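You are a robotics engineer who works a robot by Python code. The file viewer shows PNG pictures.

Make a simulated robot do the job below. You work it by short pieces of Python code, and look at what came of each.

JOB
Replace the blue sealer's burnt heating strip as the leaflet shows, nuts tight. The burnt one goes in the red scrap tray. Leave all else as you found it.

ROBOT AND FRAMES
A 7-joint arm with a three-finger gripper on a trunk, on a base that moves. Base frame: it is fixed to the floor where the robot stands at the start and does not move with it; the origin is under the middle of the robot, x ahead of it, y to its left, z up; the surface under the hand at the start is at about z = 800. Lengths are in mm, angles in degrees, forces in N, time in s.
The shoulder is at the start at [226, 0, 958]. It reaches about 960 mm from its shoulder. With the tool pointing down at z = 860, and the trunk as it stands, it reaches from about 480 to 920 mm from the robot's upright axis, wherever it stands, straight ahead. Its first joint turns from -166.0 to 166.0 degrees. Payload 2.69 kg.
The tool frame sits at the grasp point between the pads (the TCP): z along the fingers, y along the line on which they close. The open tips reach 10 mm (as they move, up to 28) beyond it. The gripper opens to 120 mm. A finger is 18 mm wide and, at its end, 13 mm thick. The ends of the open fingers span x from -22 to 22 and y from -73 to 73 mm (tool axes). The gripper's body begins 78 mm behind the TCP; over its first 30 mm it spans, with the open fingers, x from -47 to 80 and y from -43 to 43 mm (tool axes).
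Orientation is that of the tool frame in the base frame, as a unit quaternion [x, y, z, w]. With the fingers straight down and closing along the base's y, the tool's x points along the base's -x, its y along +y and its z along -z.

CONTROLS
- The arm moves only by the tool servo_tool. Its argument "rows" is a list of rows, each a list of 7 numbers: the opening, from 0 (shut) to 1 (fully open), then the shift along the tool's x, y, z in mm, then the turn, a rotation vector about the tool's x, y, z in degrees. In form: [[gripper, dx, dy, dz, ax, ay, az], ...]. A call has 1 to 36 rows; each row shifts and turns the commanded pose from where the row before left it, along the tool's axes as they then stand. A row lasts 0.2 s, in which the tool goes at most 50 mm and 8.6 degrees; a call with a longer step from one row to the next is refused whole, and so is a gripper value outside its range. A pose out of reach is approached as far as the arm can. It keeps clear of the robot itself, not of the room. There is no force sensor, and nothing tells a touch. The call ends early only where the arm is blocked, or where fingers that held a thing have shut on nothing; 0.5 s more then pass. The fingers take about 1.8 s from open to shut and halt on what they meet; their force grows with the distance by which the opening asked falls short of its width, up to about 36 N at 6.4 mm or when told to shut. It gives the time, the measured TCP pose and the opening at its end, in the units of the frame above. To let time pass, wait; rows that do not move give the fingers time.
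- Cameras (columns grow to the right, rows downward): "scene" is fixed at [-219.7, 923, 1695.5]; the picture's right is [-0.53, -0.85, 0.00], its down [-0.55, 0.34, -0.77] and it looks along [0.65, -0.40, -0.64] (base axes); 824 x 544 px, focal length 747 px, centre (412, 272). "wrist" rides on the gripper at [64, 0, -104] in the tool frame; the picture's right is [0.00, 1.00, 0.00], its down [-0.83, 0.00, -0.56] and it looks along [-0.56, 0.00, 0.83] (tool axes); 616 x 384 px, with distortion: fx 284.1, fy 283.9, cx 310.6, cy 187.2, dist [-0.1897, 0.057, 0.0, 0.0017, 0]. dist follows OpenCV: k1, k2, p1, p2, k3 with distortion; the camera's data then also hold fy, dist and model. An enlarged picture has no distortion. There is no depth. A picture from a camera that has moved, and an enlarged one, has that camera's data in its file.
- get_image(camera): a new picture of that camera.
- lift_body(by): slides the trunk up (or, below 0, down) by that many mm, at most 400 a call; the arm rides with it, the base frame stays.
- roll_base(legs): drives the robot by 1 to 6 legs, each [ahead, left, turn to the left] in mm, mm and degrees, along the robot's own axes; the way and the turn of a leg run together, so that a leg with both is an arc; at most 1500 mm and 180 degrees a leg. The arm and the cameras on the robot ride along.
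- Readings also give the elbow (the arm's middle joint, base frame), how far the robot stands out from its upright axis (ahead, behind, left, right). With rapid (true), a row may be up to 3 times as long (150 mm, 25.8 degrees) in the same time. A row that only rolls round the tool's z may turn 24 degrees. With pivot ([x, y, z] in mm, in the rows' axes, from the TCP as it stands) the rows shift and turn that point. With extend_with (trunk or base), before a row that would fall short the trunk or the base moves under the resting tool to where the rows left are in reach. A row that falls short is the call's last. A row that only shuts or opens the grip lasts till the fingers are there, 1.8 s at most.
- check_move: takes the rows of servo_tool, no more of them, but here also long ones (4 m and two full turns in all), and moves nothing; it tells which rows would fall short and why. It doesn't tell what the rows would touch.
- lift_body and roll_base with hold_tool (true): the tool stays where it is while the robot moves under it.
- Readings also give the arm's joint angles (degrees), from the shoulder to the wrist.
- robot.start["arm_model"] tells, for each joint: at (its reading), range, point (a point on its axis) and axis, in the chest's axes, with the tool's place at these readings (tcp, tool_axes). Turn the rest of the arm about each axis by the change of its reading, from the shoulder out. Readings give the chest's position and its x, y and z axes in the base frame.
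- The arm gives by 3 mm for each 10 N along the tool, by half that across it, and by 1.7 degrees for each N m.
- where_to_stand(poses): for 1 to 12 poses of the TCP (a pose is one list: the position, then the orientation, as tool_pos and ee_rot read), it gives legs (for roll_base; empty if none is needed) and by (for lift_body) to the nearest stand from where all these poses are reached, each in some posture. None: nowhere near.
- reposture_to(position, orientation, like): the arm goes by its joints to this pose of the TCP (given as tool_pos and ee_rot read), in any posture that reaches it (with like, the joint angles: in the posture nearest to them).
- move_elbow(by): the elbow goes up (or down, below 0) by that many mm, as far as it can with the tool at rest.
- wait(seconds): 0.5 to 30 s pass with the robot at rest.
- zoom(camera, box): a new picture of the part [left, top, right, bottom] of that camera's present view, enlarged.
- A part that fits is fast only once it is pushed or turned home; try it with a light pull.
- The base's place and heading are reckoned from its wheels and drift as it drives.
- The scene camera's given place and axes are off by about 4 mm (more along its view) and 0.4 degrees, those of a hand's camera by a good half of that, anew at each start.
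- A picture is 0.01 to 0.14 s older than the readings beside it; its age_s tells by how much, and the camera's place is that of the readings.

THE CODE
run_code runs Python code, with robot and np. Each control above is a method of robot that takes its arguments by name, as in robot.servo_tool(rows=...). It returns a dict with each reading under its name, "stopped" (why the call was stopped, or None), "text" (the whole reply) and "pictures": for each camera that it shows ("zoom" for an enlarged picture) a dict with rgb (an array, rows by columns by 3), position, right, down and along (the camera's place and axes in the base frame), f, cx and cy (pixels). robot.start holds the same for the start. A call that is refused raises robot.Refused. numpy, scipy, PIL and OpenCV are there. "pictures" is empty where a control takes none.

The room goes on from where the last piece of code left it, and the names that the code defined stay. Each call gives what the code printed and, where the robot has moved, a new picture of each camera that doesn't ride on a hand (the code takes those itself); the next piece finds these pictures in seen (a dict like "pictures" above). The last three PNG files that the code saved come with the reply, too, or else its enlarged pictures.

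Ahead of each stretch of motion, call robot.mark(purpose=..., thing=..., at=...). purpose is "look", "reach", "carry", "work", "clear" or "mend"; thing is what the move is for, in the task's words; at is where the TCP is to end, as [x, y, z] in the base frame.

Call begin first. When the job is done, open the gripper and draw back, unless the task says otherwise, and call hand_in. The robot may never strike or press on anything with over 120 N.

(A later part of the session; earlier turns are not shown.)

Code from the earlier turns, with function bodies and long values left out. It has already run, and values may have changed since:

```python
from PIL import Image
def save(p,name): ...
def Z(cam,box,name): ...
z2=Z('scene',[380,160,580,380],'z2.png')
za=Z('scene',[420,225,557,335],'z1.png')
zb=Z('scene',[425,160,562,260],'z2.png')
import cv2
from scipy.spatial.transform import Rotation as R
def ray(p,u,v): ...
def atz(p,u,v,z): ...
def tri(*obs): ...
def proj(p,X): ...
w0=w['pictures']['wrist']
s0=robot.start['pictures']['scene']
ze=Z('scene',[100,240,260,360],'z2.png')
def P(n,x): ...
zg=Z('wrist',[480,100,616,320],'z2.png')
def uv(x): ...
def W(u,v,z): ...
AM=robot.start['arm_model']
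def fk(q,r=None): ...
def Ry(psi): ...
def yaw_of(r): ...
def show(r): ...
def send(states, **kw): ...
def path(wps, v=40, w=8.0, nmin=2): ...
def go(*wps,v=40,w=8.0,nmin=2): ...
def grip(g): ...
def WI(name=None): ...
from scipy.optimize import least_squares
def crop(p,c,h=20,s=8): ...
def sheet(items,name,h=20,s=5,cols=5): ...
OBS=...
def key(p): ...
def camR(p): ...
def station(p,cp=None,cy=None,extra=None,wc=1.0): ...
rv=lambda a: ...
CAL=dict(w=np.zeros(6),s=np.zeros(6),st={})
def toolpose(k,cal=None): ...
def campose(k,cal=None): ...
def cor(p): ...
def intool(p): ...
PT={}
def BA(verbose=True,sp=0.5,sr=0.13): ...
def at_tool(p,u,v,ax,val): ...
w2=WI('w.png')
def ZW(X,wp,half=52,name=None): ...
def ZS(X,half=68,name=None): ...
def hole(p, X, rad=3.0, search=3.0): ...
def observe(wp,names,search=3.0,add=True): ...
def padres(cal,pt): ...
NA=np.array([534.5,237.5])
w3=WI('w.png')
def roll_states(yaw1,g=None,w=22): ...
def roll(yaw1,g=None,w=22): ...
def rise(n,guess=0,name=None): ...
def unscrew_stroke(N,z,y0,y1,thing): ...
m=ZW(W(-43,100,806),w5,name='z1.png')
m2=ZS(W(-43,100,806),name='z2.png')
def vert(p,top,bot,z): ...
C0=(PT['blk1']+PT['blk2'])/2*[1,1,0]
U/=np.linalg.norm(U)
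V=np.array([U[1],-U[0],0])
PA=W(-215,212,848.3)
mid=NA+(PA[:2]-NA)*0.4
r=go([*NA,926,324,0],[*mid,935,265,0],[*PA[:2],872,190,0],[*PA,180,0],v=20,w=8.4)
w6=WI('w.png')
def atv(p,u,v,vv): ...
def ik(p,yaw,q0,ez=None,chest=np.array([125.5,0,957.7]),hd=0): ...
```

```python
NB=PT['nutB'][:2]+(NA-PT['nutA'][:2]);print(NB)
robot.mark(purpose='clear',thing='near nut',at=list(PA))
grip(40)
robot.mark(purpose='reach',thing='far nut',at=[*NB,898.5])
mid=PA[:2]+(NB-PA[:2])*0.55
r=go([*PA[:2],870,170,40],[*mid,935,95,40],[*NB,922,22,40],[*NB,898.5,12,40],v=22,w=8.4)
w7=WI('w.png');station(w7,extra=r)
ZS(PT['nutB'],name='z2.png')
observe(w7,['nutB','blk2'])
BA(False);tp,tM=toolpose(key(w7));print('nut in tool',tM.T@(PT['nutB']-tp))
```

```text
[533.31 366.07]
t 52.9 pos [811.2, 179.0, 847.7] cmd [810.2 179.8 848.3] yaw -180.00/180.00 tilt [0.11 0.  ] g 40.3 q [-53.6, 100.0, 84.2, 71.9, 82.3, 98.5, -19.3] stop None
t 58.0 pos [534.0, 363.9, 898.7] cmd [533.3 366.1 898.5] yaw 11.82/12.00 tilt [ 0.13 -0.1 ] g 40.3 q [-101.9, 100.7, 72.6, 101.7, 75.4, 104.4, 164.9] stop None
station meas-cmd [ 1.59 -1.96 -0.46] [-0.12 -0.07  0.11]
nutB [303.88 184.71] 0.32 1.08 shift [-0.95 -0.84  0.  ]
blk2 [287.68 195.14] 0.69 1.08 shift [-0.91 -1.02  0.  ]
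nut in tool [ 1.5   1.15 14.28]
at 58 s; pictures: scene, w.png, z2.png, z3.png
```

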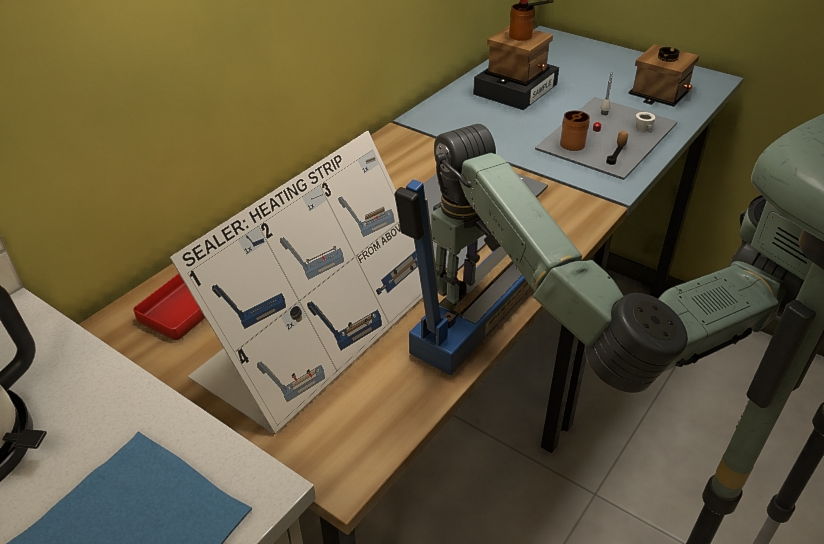

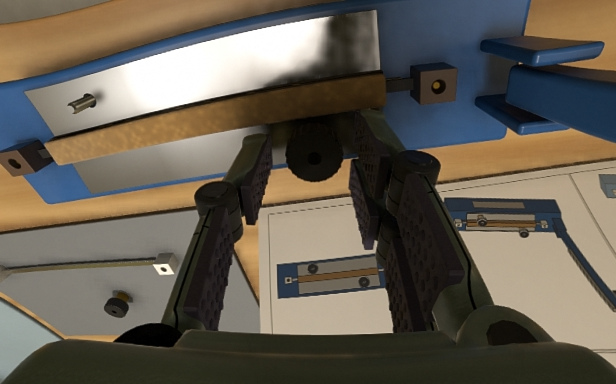

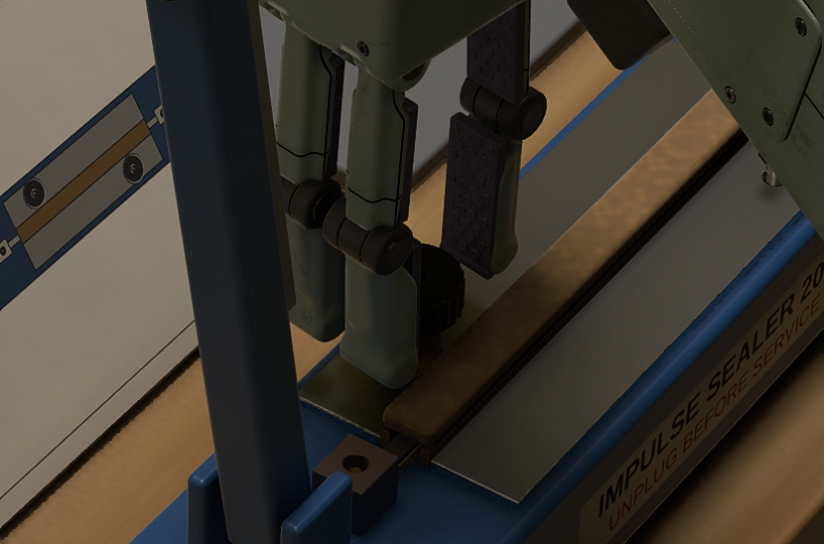

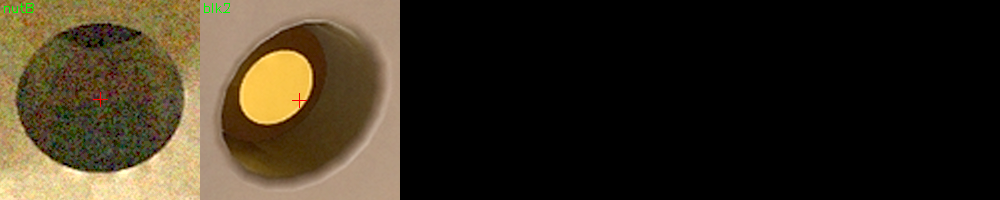

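```python
observe(w7,['blk1','n2'])
PT['pA']=np.array([*PA[:2],834.5]);observe(w7,['pA'],add=False,search=5)
sA=ZW(PT['nutA']-[0,0,18],w7,name='z1.png')
BA(False);tp,tM=toolpose(key(w7));print('nut in tool',tM.T@(PT['nutB']-tp),tp,PT['nutB'],PT['nutA'])
NB=NB+[-1.0,0.7]
robot.mark(purpose='reach',thing='far nut',at=[*NB,898.5])
r=send([[*NB,898.5,12,30],[*NB,898.5,12,0]])
robot.mark(purpose='work',thing='far nut',at=[*NB,898.5])
r=roll(344)
rise('nutB',1,'z2.png');rise('blk2')
```

```text
blk1 [ 77.56 192.59] 0.69 1.08 shift [-0.29 -0.18  0.  ]
n2 [331.93 179.16] 0.67 1.08 shift [-0.51 -0.15  0.  ]
pA [313.93 191.52] 0.69 1.08 shift [ 0.31 -0.13  0.  ]
nut in tool [ 1.48  1.14 14.28] [534.56 365.13 898.64] [532.9  365.92 884.35] [534.26 237.55 884.38]
t 58.9 pos [531.4, 366.9, 898.7] cmd [532.3 366.8 898.5] yaw 11.82/12.00 tilt [ 0.14 -0.22] g 25.3 q [-102.2, 100.7, 72.5, 101.8, 75.4, 104.4, 165.0] stop None
t 62.8 pos [532.6, 365.4, 899.2] cmd [532.3 366.8 898.5] yaw -15.98/344.00 tilt [-0.13 -0.1 ] g 25.3 q [-104.4, 110.1, 79.9, 101.6, 67.9, 95.4, -164.0] stop None
nutB rise 0.84 side 0.10 mm 0.35 1.08
blk2 rise -0.09 side 0.10 mm 0.63 1.08
at 63 s; pictures: scene, z3.png, z1.png, z2.png
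```

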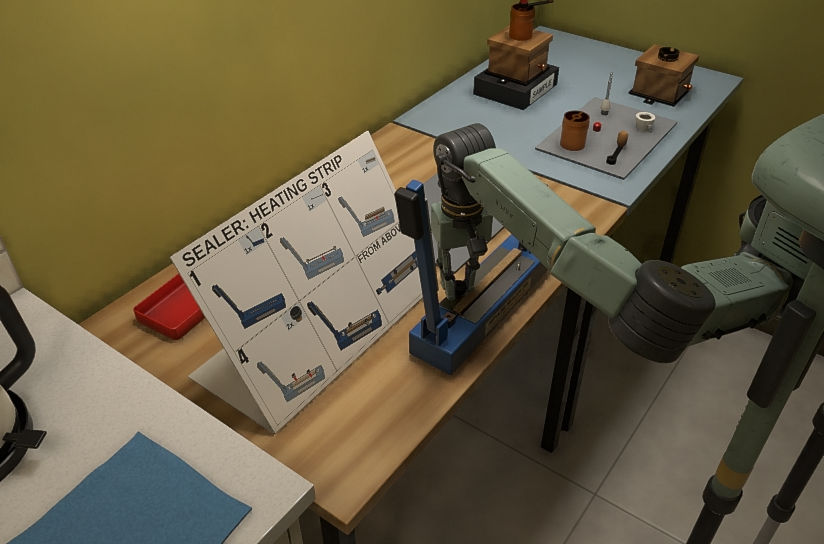

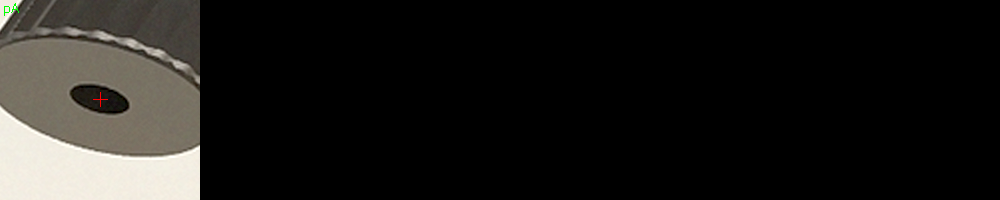

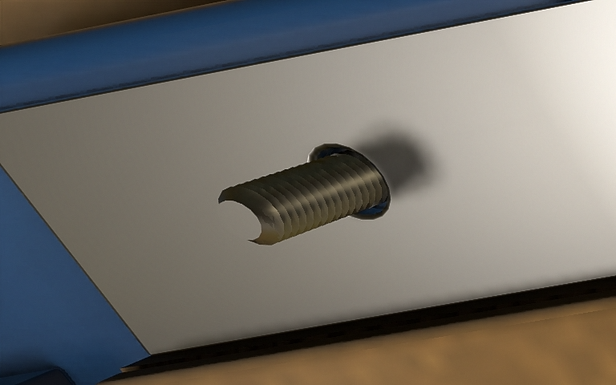

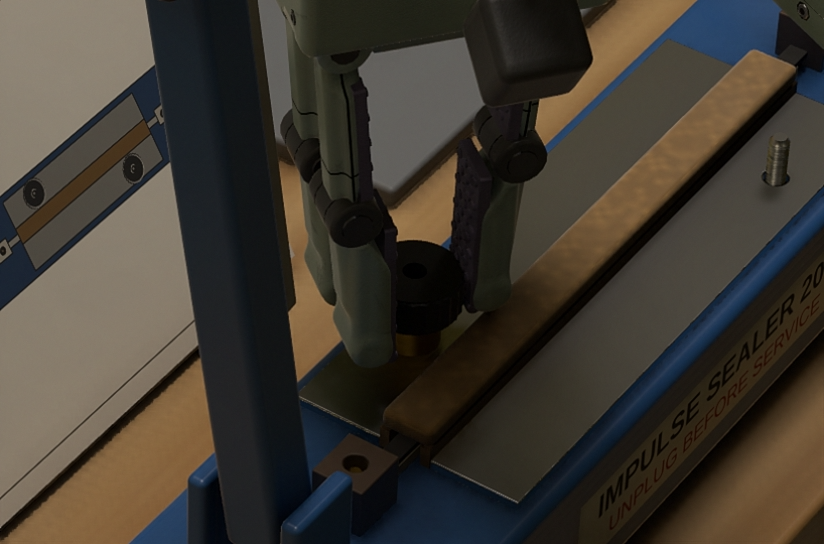

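```python
h=0.84
for i in range(4):
    r=unscrew_stroke(NB,898.6+h,12,344 if i<3 else 200,'far nut')
    h1=rise('nutB',h+1.5,'z2.png');e=rise('blk2')
    d=h1-h;h=h1
    if r['stopped'] or abs(d-0.92)>0.3 or abs(e)>1: break
w8=WI('w.png')
```

```text
t 63.7 pos [533.3, 367.1, 898.1] cmd [532.3 366.8 899.4] yaw -15.98/344.00 tilt [ 0.23 -0.03] g 37.8 q [-104.6, 110.2, 79.9, 101.7, 68.2, 95.2, -164.0] stop None
t 68.4 pos [533.7, 366.7, 897.3] cmd [532.3 366.8 899.4] yaw 11.59/12.00 tilt [ 0.13 -0.1 ] g 25.1 q [-102.4, 101.9, 73.6, 101.5, 74.4, 103.2, 165.6] stop None
t 72.4 pos [534.9, 365.8, 898.8] cmd [532.3 366.8 902.4] yaw -16.10/344.00 tilt [ 0.32 -0.16] g 25.1 q [-104.9, 111.9, 81.0, 101.6, 66.4, 93.6, -163.2] stop None
nutB rise 1.79 side 0.09 mm 0.33 1.08
blk2 rise -0.09 side 0.13 mm 0.63 1.08
t 73.0 pos [533.3, 368.0, 899.4] cmd [532.3 366.8 900.4] yaw -15.98/344.00 tilt [-0.1   0.13] g 37.8 q [-104.6, 112.1, 81.3, 101.3, 66.6, 93.8, -163.2] stop None
t 77.7 pos [532.3, 366.1, 899.0] cmd [532.3 366.8 900.4] yaw 11.59/12.00 tilt [ 0.14 -0.22] g 25.2 q [-102.1, 100.5, 72.3, 101.6, 75.4, 104.7, 165.3] stop None
t 81.7 pos [531.6, 365.6, 901.1] cmd [532.3 366.8 903.4] yaw -16.33/344.00 tilt [ 0.21 -0.15] g 24.6 q [-104.8, 111.4, 80.5, 101.7, 66.9, 94.2, -163.1] stop None
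nutB rise 2.70 side 0.12 mm 0.36 1.08
blk2 rise -0.09 side 0.13 mm 0.63 1.08
t 82.3 pos [532.4, 366.4, 899.7] cmd [532.3 366.8 901.3] yaw -15.87/344.00 tilt [ 0.08 -0.24] g 37.8 q [-104.9, 111.4, 80.7, 101.5, 67.0, 94.1, -163.4] stop None
t 87.0 pos [534.5, 366.1, 900.9] cmd [532.3 366.8 901.3] yaw 11.48/12.00 tilt [ 0.26 -0.32] g 25.2 q [-102.6, 102.7, 73.9, 101.4, 73.7, 102.6, 166.0] stop None
t 91.0 pos [533.2, 365.4, 901.3] cmd [532.3 366.8 904.3] yaw -15.98/344.00 tilt [ 0.32 -0.16] g 25.2 q [-104.5, 110.2, 79.5, 101.5, 67.8, 95.4, -164.0] stop None
nutB rise 3.66 side 0.06 mm 0.33 1.08
blk2 rise -0.06 side 0.13 mm 0.62 1.08
t 91.7 pos [533.2, 367.7, 902.5] cmd [532.3 366.8 902.3] yaw -15.87/344.00 tilt [ 0.2  -0.26] g 37.9 q [-104.5, 110.3, 79.6, 101.2, 67.8, 95.5, -163.8] stop None
t 96.4 pos [533.3, 365.7, 900.6] cmd [532.3 366.8 902.3] yaw 11.71/12.00 tilt [ 0.13 -0.1 ] g 24.9 q [-102.5, 102.2, 73.4, 101.6, 74.2, 103.2, 165.5] stop None
t 99.2 pos [531.8, 367.4, 903.7] cmd [532.3 366.8 905.3] yaw -160.30/200.00 tilt [ 0.04 -0.23] g 24.9 q [-104.6, 111.1, 80.0, 101.2, 67.1, 95.2, -19.3] stop None
nutB rise 6.37 side -2.04 mm 0.15 1.04
blk2 rise -0.09 side 0.13 mm 0.63 1.08
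at 99 s; pictures: scene, z2.png, w.png
```

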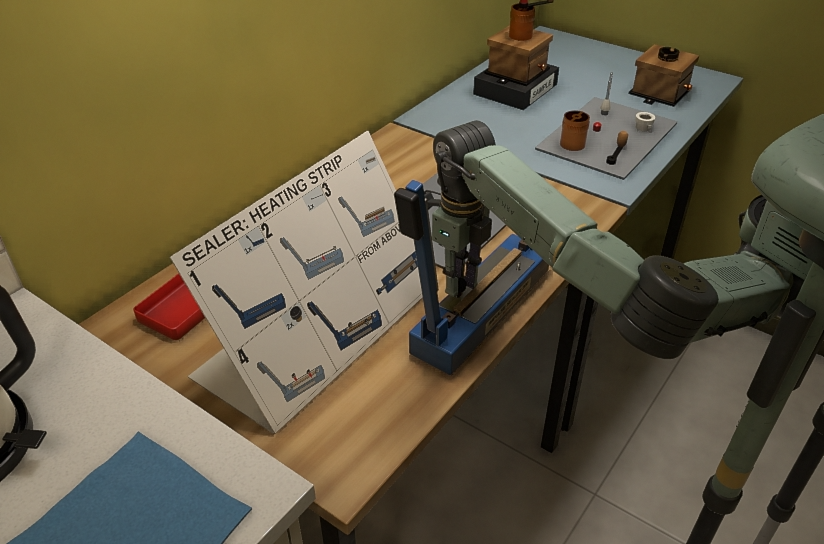

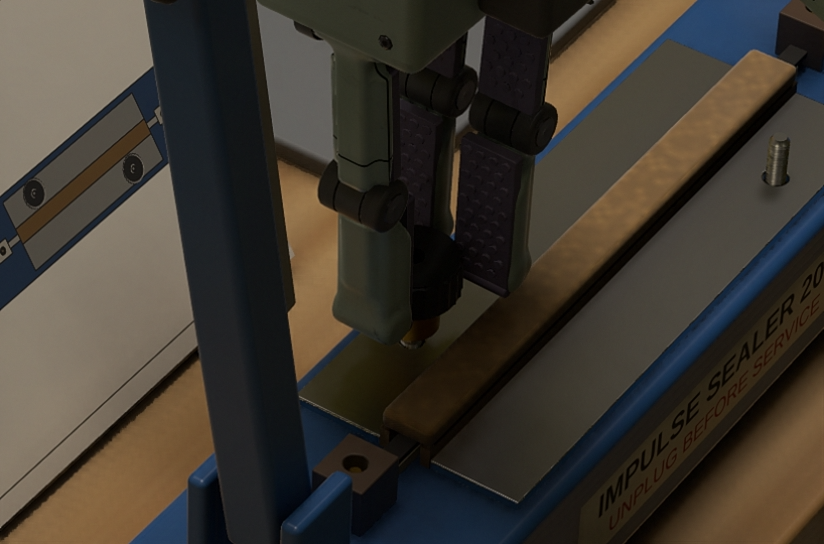

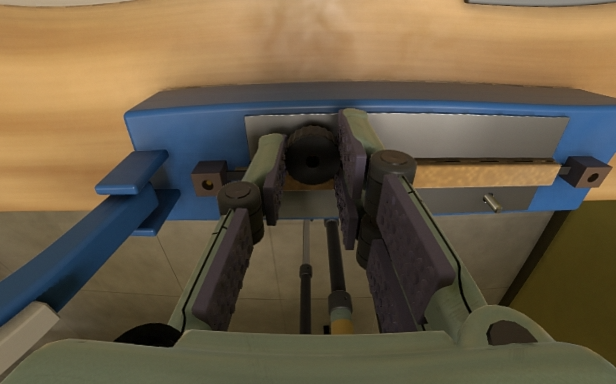

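```python
station(w8,extra=r)
observe(w8,['blk1','blk2']);BA(False);print(CAL['w'],toolpose(key(w8))[0],PT['nutA'],PT['nutB'],PT['blk1'],PT['blk2'])
gB=Z('wrist',[240,100,380,200],'z1.png')
PB=W(-155,225,848.5)
robot.mark(purpose='carry',thing='far nut',at=list(PB))
mid=W(-70,95,935)
r=go([*NB,926,200,0],[*mid,205,0],[*PB[:2],872,215,0],[*PB,215,0],v=26,w=8.4)
w9=WI('w.png');station(w9,extra=r)
ZS(PB-[0,0,20],name='z2.png')
```

```text
station meas-cmd [ 0.47 -0.18 -1.64] [-0.16 -0.04  0.13]
blk1 [484.9  194.29] 0.68 1.08 shift [0.22 0.41 0.  ]
blk2 [324.92 196.29] 0.61 1.08 shift [0.09 0.12 0.  ]
[-0.55 -1.05  0.53 -0.    0.35 -0.41] [532.26 366.85 904.24] [534.29 237.57 884.35] [532.95 365.95 884.33] [578.45 188.46 873.05] [488.7  415.08 873.06]
t 102.9 pos [801.2, 240.8, 847.3] cmd [800.2 240.4 848.5] yaw -145.20/215.00 tilt [ 0.25 -0.04] g 24.9 q [-57.9, 106.4, 93.8, 69.0, 73.4, 92.0, -45.5] stop None
station meas-cmd [ 0.16  1.03 -0.95] [-0.07 -0.33 -0.1 ]
at 103 s; pictures: scene, z1.png, w.png, z2.png
```

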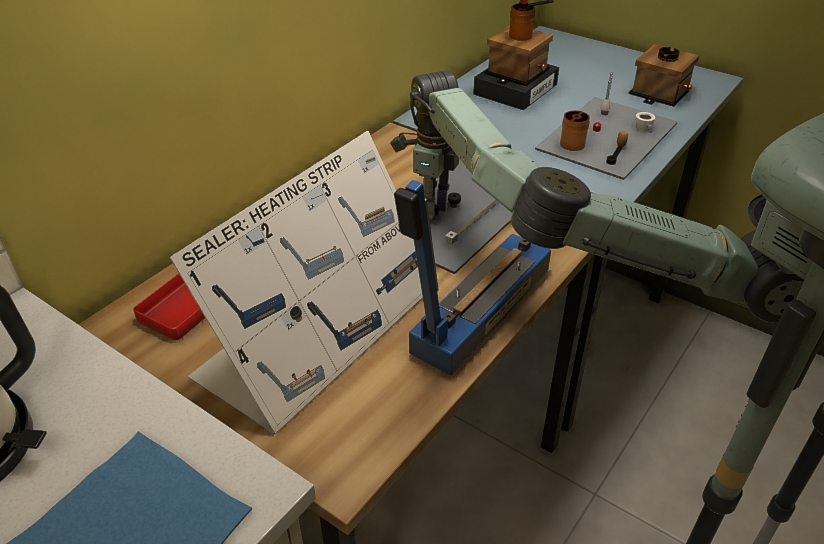

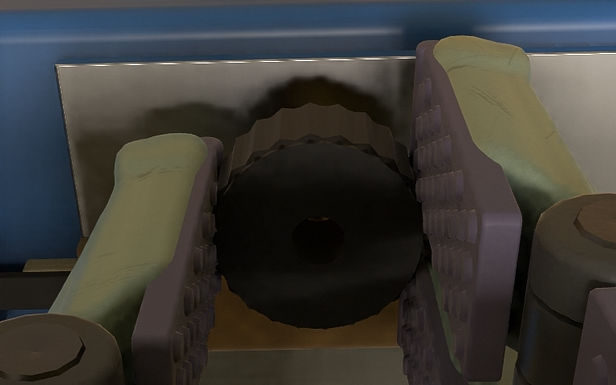

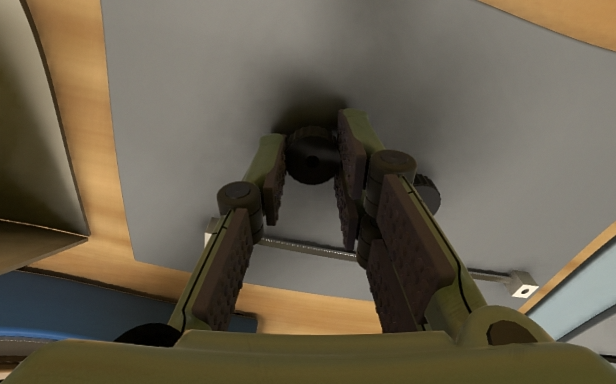

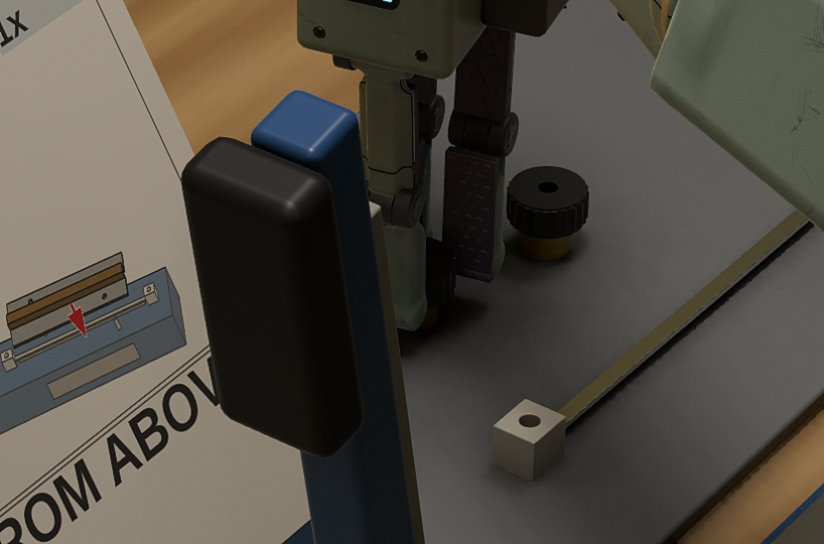

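```python
sc_cover=ZS(W(0,0,865))
C0=(PT['blk1']+PT['blk2'])/2*[1,1,0];U=(PT['blk2']-PT['blk1'])*[1,1,0];print(np.linalg.norm(U));U/=np.linalg.norm(U);V=np.array([U[1],-U[0],0]);YS=180+np.degrees(np.arctan2(U[1],U[0]));print(C0,YS)
robot.mark(purpose='clear',thing='far nut',at=list(PB))
grip(38)
GC=W(0,0,887)
robot.mark(purpose='reach',thing='cover',at=list(GC))
r=go([*PB[:2],872,218,38],[*W(-80,110,925),255,34],[*GC[:2],908,YS,30],[*GC,YS,30],v=28,w=8.4)
w10=WI('w.png');station(w10,extra=r)
s10=ZS(W(0,0,865),name='z2.png')
g10=Z('wrist',[240,100,380,200],'z1.png')
```

```text
243.7495881116473
[533.58 301.77   0.  ] 291.6043995779754
t 103.7 pos [801.1, 240.8, 847.2] cmd [800.2 240.4 848.5] yaw -145.09/215.00 tilt [0.04 0.25] g 38.2 q [-57.7, 106.4, 94.0, 68.8, 73.4, 92.2, -45.8] stop None
t 107.2 pos [534.8, 301.8, 886.7] cmd [533.6 301.8 887. ] yaw -68.49/291.60 tilt [ 0.03 -0.16] g 31.8 q [-104.1, 108.4, 76.7, 112.1, 67.9, 94.8, -122.5] stop None
station meas-cmd [ 1.04 -2.27 -0.81] [-0.15 -0.09  0.19]
at 107 s; pictures: scene, w.png, z2.png, z1.png
```

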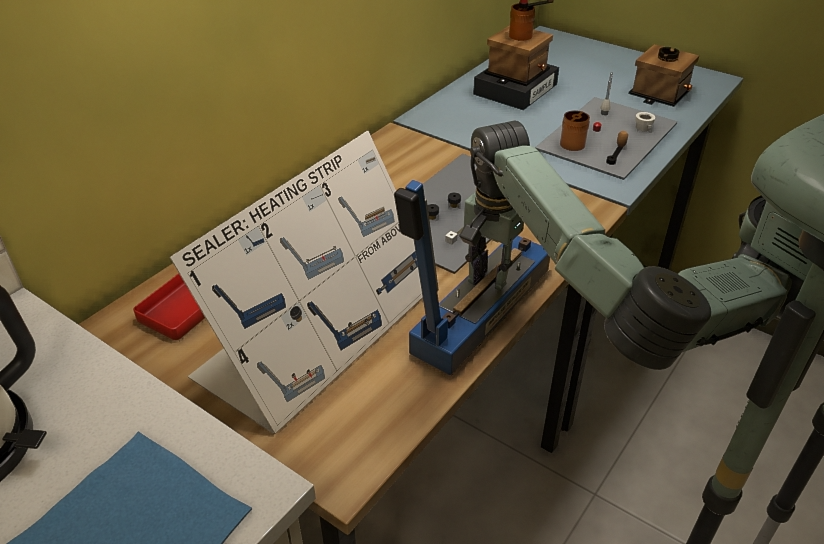

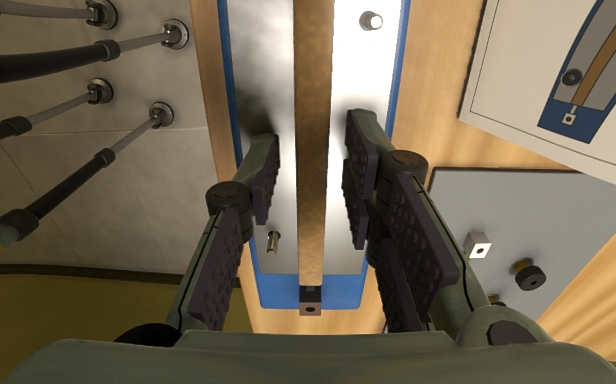

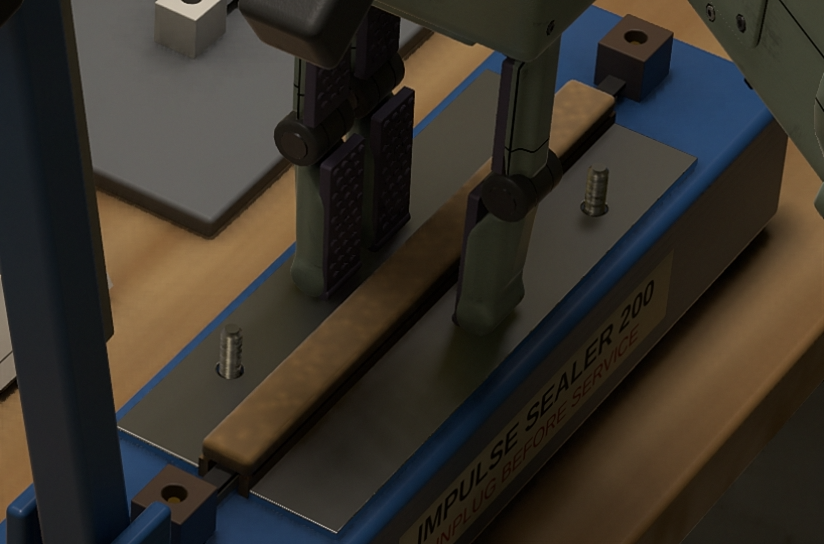

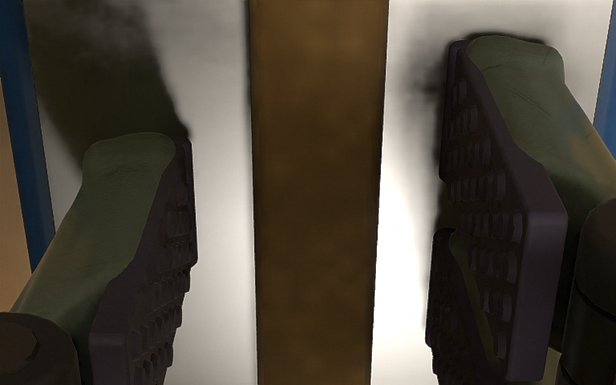

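```python
observe(w10,['blk1','n2']);BA(False);tp,tM=toolpose(key(w10));print(uv(tp),R.from_matrix(tM@Ry(YS).T).as_rotvec(degrees=True))
for a,b in [((329,295),(449,43)),((453,321),(190,139)),((376,252),(434,231))]:
    x,e=tri((cor(s10),*a),(cor(g10),*b));print(uv(x),tM.T@(x-tp),e)
cB0=ZW(W(60,23,862),w10,name='z1.png');cA0=ZW(W(-60,-23,862),w10,name='z2.png')
sheet([('a',s10,(329,295)),('b',s10,(470,321))],'z3.png',h=50,s=5,cols=2)
```

```text
blk1 [315.39 188.14] 0.67 1.08 shift [0.37 0.15 0.  ]
n2 [294.21 183.4 ] 0.67 1.08 shift [0.11 0.08 0.  ]
[ -0.82   0.14 886.74] [-0.1  -0.06  0.02]
[ 21.43  15.78 864.  ] [22.29 15.65 22.7 ] [0.25, 0.25]
[  7.38 -16.45 860.82] [  8.26 -16.59  25.9 ] [0.29, 0.29]
[ -5.34  16.47 861.15] [-4.47 16.33 25.6 ] [0.12, 0.12]
at 107 s; pictures: z1.png, z2.png, z3.png
```

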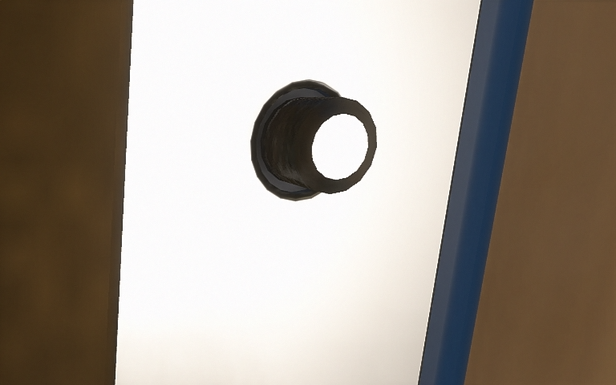

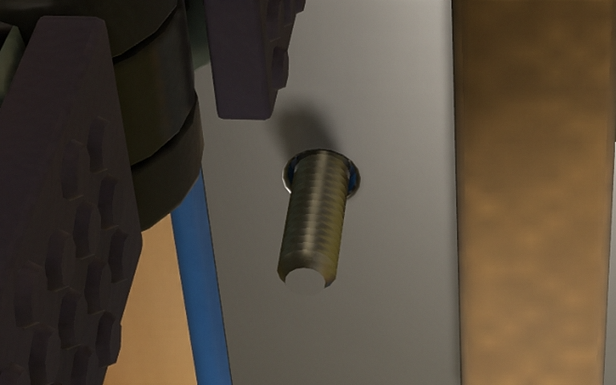

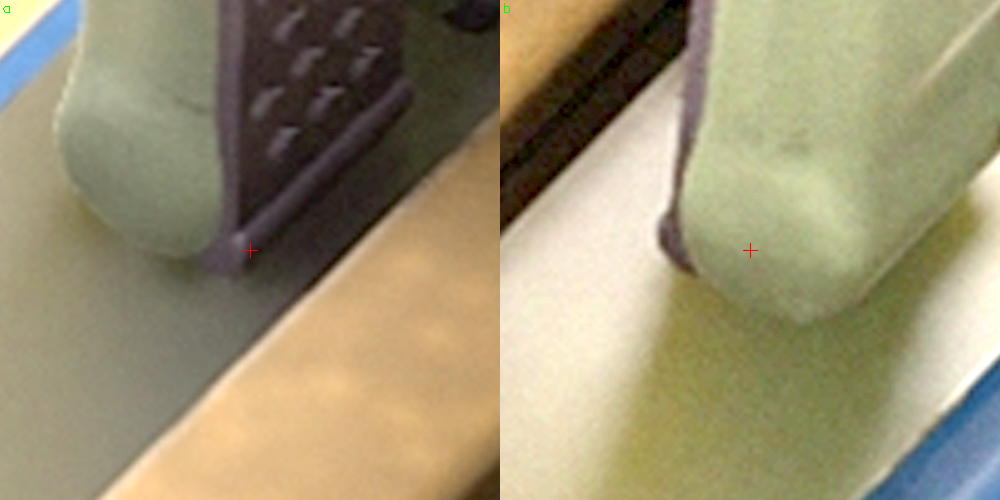

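```python
GC=W(0,0,888)
robot.mark(purpose='reach',thing='cover',at=list(GC))
r=send([[*GC,YS,24],[*GC,YS,0]])
w11=WI('w.png');station(w11,extra=r)
cB1=ZW(W(60,23,862),w11,name='z1.png');cA1=ZW(W(-60,-23,862),w11,name='z2.png');cE1=ZW(W(-110,0,865),w11)
observe(w11,['blk1','n2']);BA(False);tp,tM=toolpose(key(w11));print(uv(tp),R.from_matrix(tM@Ry(YS).T).as_rotvec(degrees=True))
s11=ZS(W(0,0,865));save(w11,'z3.png')
```

```text
t 108.1 pos [532.7, 301.2, 887.9] cmd [533.6 301.8 888. ] yaw -68.49/291.60 tilt [ 0.03 -0.16] g 16.1 q [-104.3, 108.4, 76.6, 112.1, 67.8, 94.8, -122.4] stop None
station meas-cmd [-0.68 -0.14 -0.92] [ 0.04 -0.04  0.15]
blk1 [306.7  186.74] 0.67 1.08 shift [-0.31 -0.18  0.  ]
n2 [292.95 183.76] 0.67 1.08 shift [-0.17 -0.15  0.  ]
[ -0.1   -0.33 887.59] [-0.04 -0.02  0.04]
at 108 s; pictures: scene, z1.png, z2.png, z3.png
```

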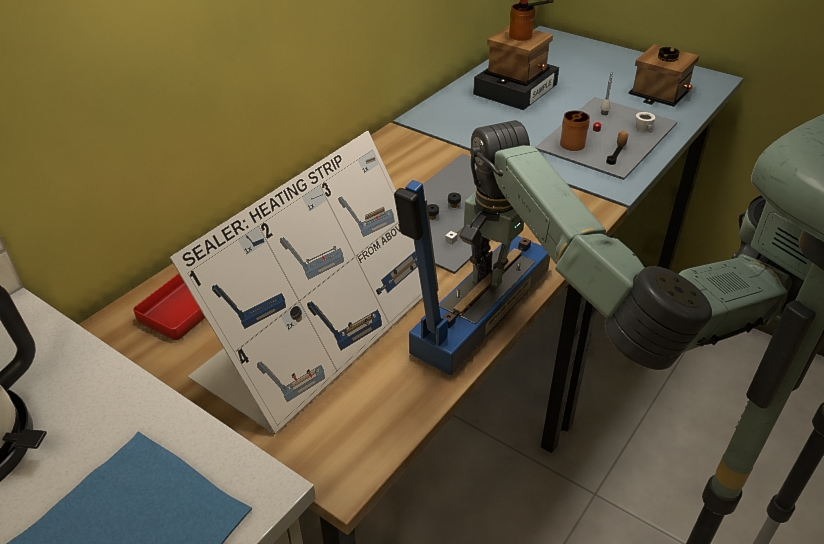

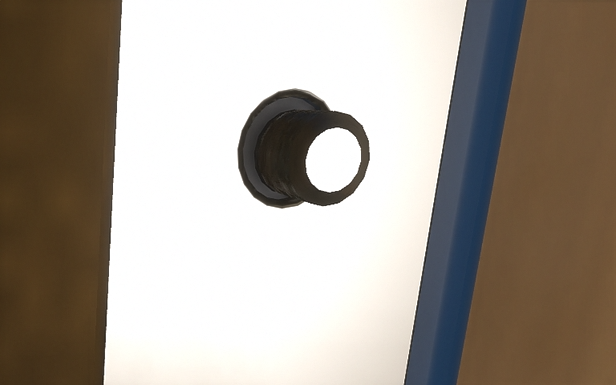

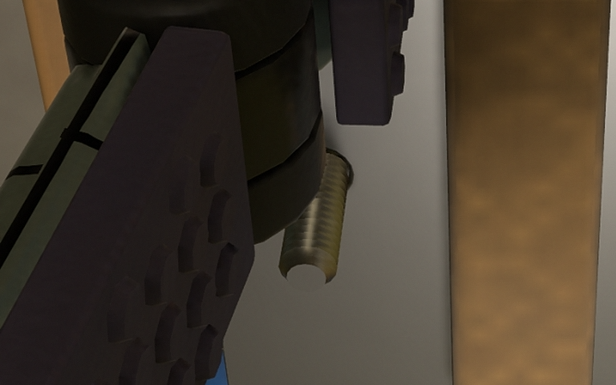

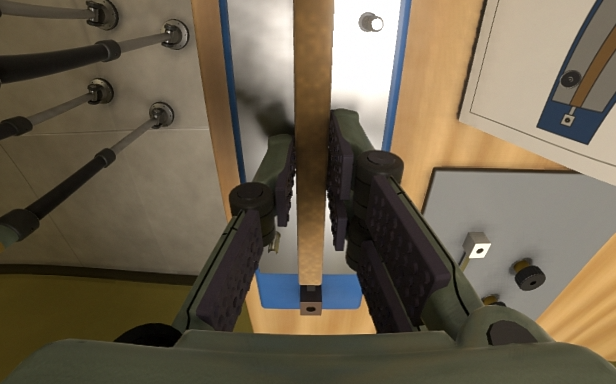

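```python
print(tri((cor(m),297,203),(cor(m2),422,272)),tri((cor(m),281,187),(cor(m2),422,285)),PT['n2'],PT['c1'])
print(uv(atz(cor(w0),177,118,804)),uv(atz(cor(w0),322,333,804)),uv(atz(cor(w0),300,62,804)))
PC=W(-275,22,833.8)
robot.mark(purpose='carry',thing='cover',at=list(PC))
r=go([*GC[:2],910,YS,0],v=7)
w12=WI('w.png');station(w12,extra=r)
s12=ZS(W(0,0,870),name='z2.png')
```

```text
(array([637.09, 298.94, 809.36]), [0.44, 0.44]) (array([637.16, 298.62, 803.9 ]), [0.36, 0.36]) [716.01 252.25 826.11] [536.19 197.88 860.  ]
[-429.94  -72.26  804.  ] [-429.49  468.08  804.  ] [-261.32  -74.14  804.  ]
t 109.6 pos [534.0, 302.3, 910.3] cmd [533.6 301.8 910. ] yaw -68.49/291.60 tilt [ 0.03 -0.16] g 16.1 q [-104.0, 110.0, 74.7, 110.1, 65.8, 96.6, -121.7] stop None
station meas-cmd [ 1.02  0.33 -0.12] [-0.07 -0.02  0.1 ]
at 110 s; pictures: scene, w.png, z2.png
```

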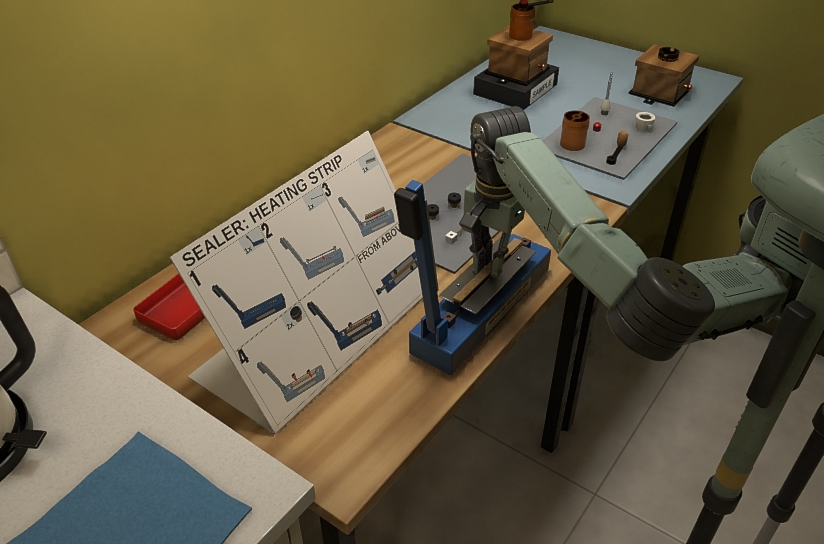

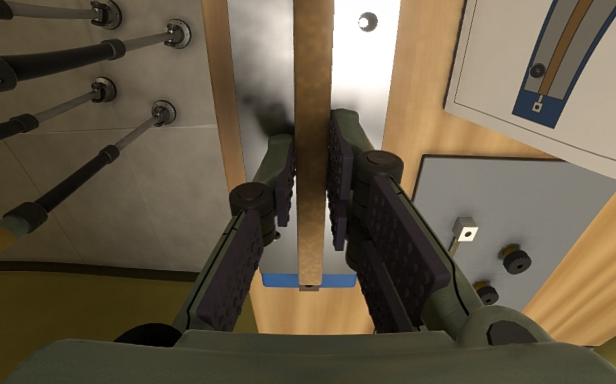

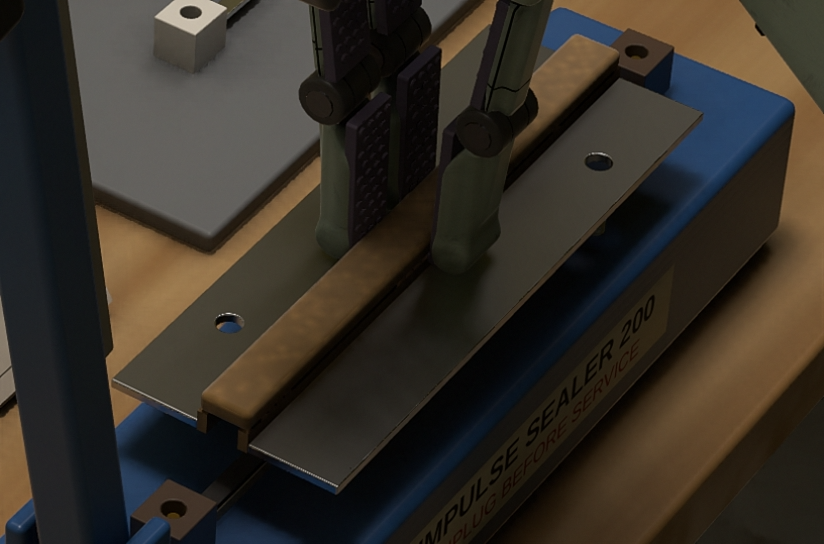

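```python
cB2=ZW(W(60,23,880),w12)
observe(w12,['n2']);PT['pB']=np.array([*PB[:2],835.]);observe(w12,['pB'],search=5)
print(ik(PC,YS,np.array(r['joint angles']))[0])
r=go([*W(-120,8,922),YS,0],[*W(-250,20,908),YS,0],[*PC[:2],860,YS,0],[*PC,YS,0],v=26)
w13=WI('w.png');station(w13,extra=r)
s13=ZS(W(0,0,865),name='z2.png');ZS(PC-[0,0,25],name='z1.png')
```

```text
n2 [288.22 186.14] 0.68 1.08 shift [-0.38 -0.46  0.  ]
pB [297.47 187.79] 0.7 1.04 shift [-0.94 -0.05  0.  ]
[ -67.38  110.82   85.78  114.82   69.34   85.02 -158.91]
t 113.1 pos [653.7, 53.5, 833.7] cmd [655.3  54.2 833.8] yaw -68.49/291.60 tilt [ 0.03 -0.16] g 16.1 q [-67.5, 108.5, 84.4, 115.1, 70.9, 87.0, -159.5] stop None
station meas-cmd [-0.3   0.28 -0.45] [-0.06  0.03  0.17]
at 113 s; pictures: scene, w.png, z2.png, z1.png
```

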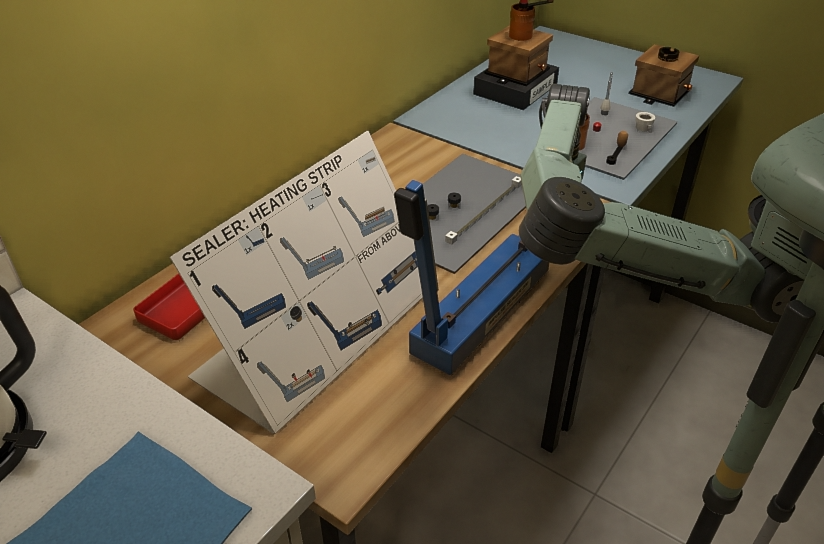

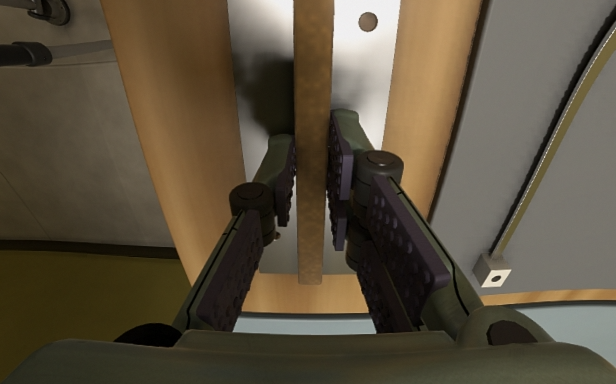

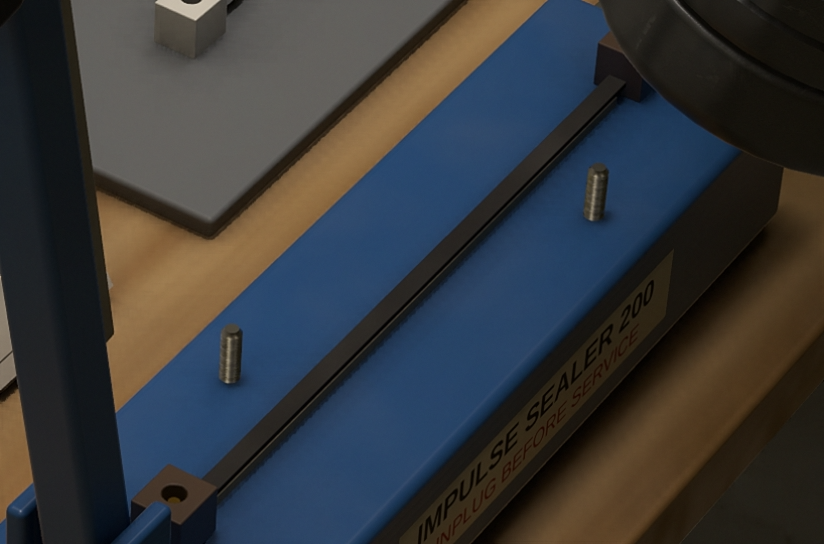

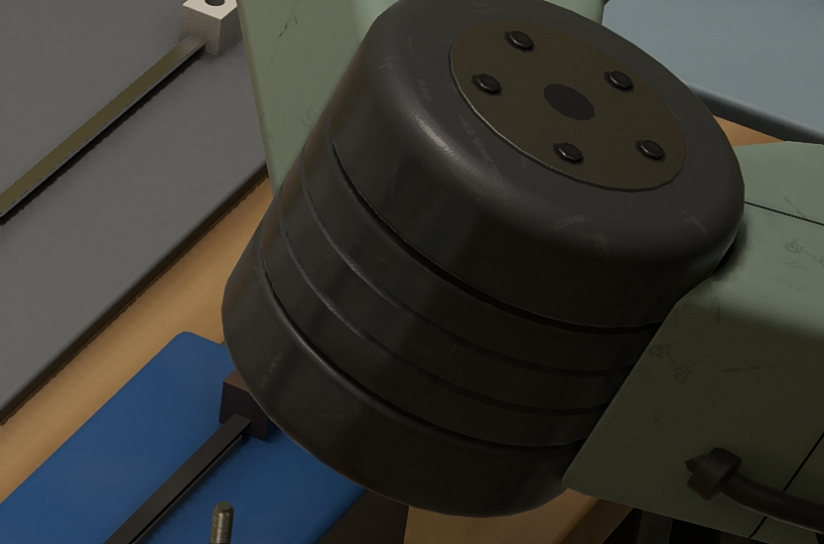

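```python
observe(w13,['n1']);BA(False)
def find(n,wp): return [o for o in OBS if o[0]==n and key(o[1])==key(wp)][0][1]
def boost(p,g=0.55): return (255*(p['rgb']/255.)**g).astype(np.uint8)
ims=[boost(find(n,wp))[:384] for n,wp in [('blk2',w7),('blk1',w7),('blk2',w8),('blk1',w3)]]
Image.fromarray(np.vstack([np.hstack(ims[:2]),np.hstack(ims[2:])])).save('z1.png')
ims=[boost(find(n,wp),0.8)[:384] for n,wp in [('n1',w13),('n1',w6),('blk1',w10),('n2',w7)]]
Image.fromarray(np.vstack([np.hstack(ims[:2]),np.hstack(ims[2:])])).save('z2.png')
sheet([('a',s13,(225,480)),('b',s13,(605,95))],'z3.png',h=35,s=8,cols=2)
```

```text
n1 [287.58 193.53] 0.63 1.08 shift [ 0.09 -1.55  0.  ]
at 113 s; pictures: z1.png, z2.png, z3.png
```

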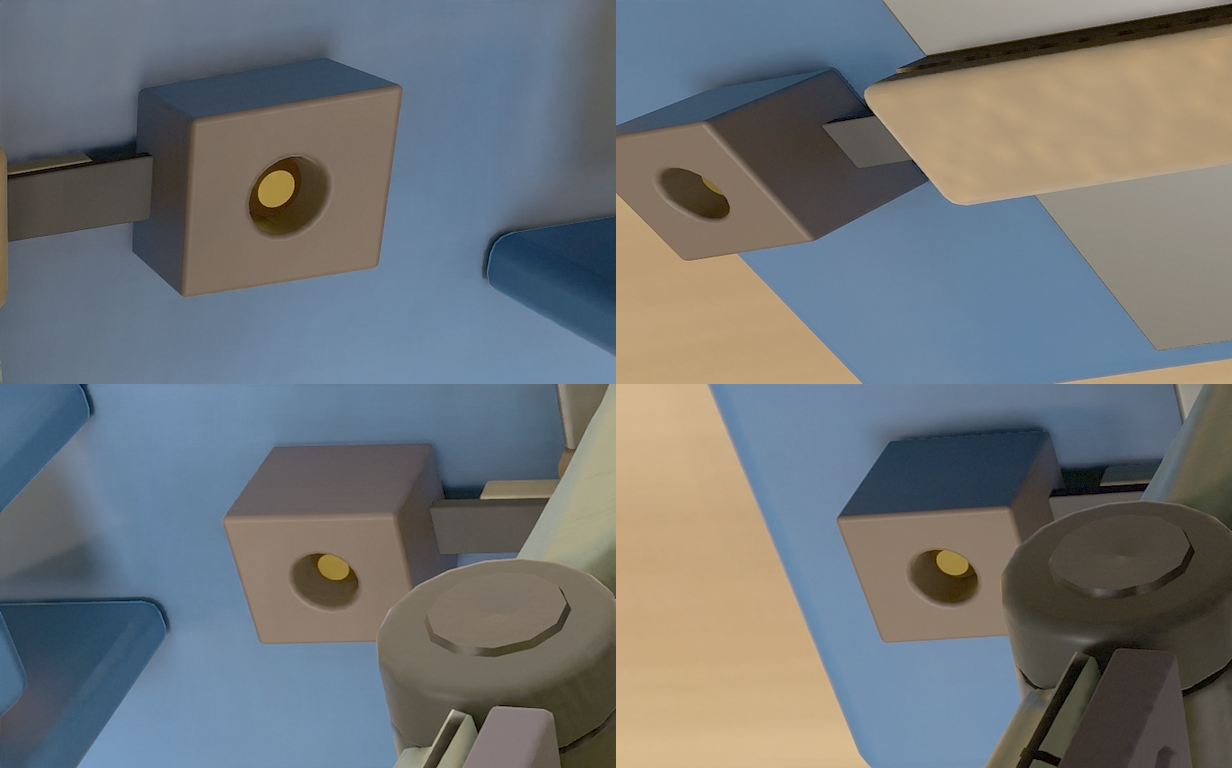

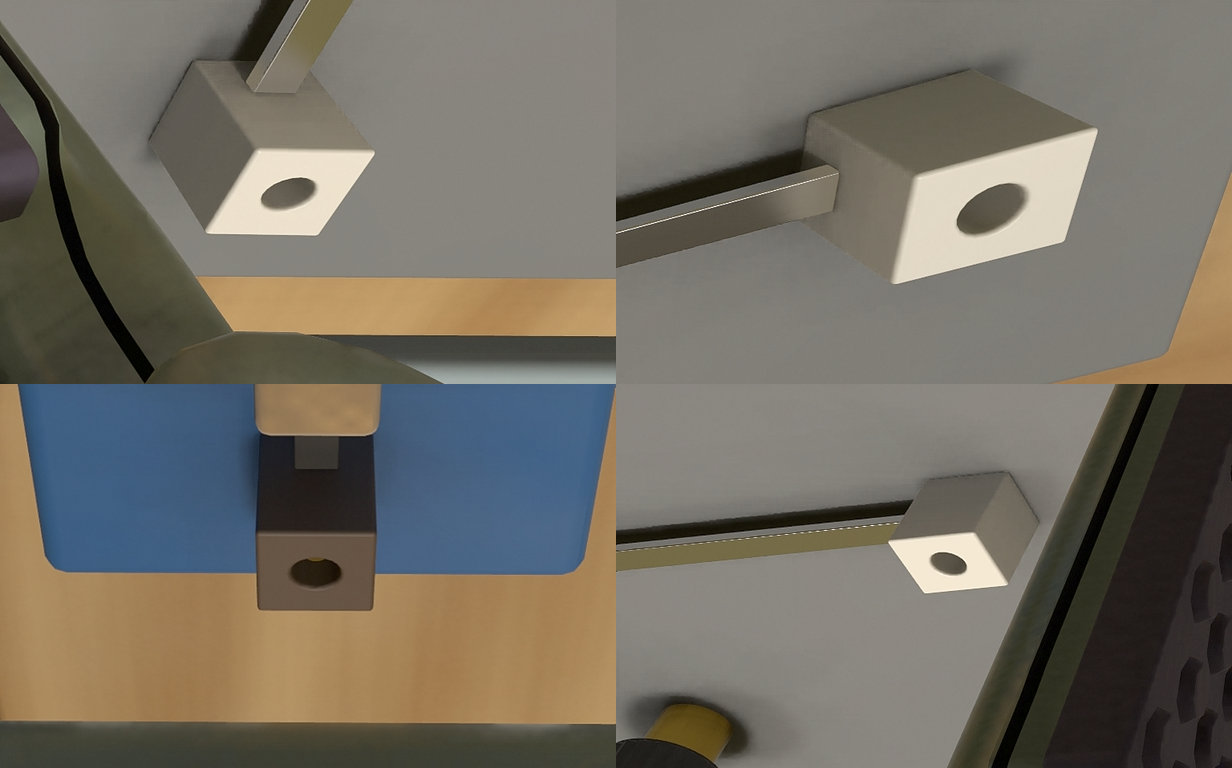

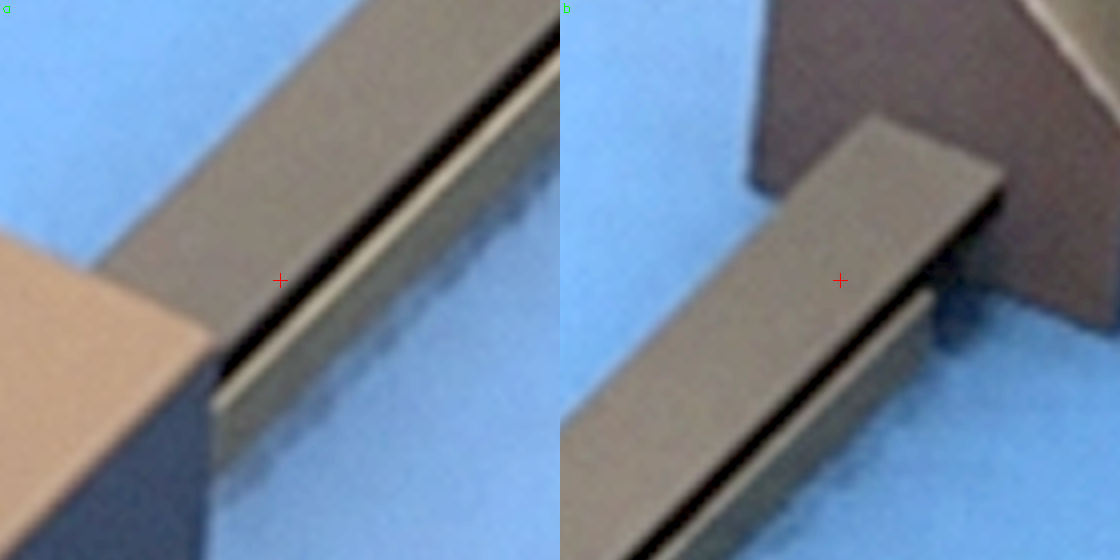

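```python
def atu(p,u,v,uu):
    o,d=ray(cor(p),u,v);return o+d*(uu-(o-C0)@U)/(d@U)
c=uv(atz(cor(w10),459,121,805));print('leaflet bottom right',c,'left',uv(atz(cor(s0),275,433,805)))
print('top right',uv(atu(s0,368,130,c[0])),'top left',uv(atu(s0,171,257,uv(atz(cor(s0),275,433,805))[0])),'base',uv(atz(cor(s0),188,377,805)))
print('edge',uv(atu(w10,487,0,c[0]+70)))
for z in (830,840):
    print(z,[uv(atz(cor(ze),*p,z)) for p in [(200,312),(385,408),(405,152),(500,310),(290,364)]])
    print(z,[uv(atz(cor(zg),*p,z)) for p in [(476,334),(607,305),(487,287),(570,264)]])
print('tray foot',uv(atz(cor(ze),395,461,804)),uv(atz(cor(ze),527,355,804)),uv(atz(cor(ze),300,415,804)))
print('legs',uv(atz(cor(s0),550,452,0)),uv(atz(cor(s0),568,432,0)))
ims=[cv2.resize(p['rgb'][250:350,x:x+200],None,fx=3,fy=3,interpolation=cv2.INTER_CUBIC) for p,x in [(w0,416),(w2,280),(w3,300),(w7,150)]]
Image.fromarray(np.vstack([np.hstack(ims[:2]),np.hstack(ims[2:])])).save('z1.png')
```

```text
leaflet bottom right [ -2.53 105.44 805.  ] left [418.26 106.   805.  ]
top right [  -2.53  254.86 1068.33] top left [ 418.26  254.37 1067.65] base [419.96 295.42 805.  ]
edge [ 67.47  35.96 925.51]
830 [array([383.23, 469.84, 830.  ]), array([376.36, 372.96, 830.  ]), array([275.75, 480.79, 830.  ]), array([316.12, 379.38, 830.  ]), array([381.68, 419.65, 830.  ])]
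830 [array([ 72.97, 495.31, 830.  ]), array([203.12, 486.25, 830.  ]), array([ 71.23, 402.43, 830.  ]), array([146.15, 392.07, 830.  ])]
840 [array([388.7 , 458.97, 840.  ]), array([381.91, 363.2 , 840.  ]), array([282.46, 469.79, 840.  ]), array([322.37, 369.55, 840.  ]), array([387.16, 409.36, 840.  ])]
840 [array([ 62.97, 475.15, 840.  ]), array([188.84, 466.4 , 840.  ]), array([ 61.28, 385.33, 840.  ]), array([133.74, 375.31, 840.  ])]
tray foot [378.22 373.36 804.  ] [310.95 377.19 804.  ] [383.14 421.14 804.  ]
legs [-374.83  -27.5     0.  ] [-465.02  -35.91    0.  ]
at 113 s; pictures: z1.png
```

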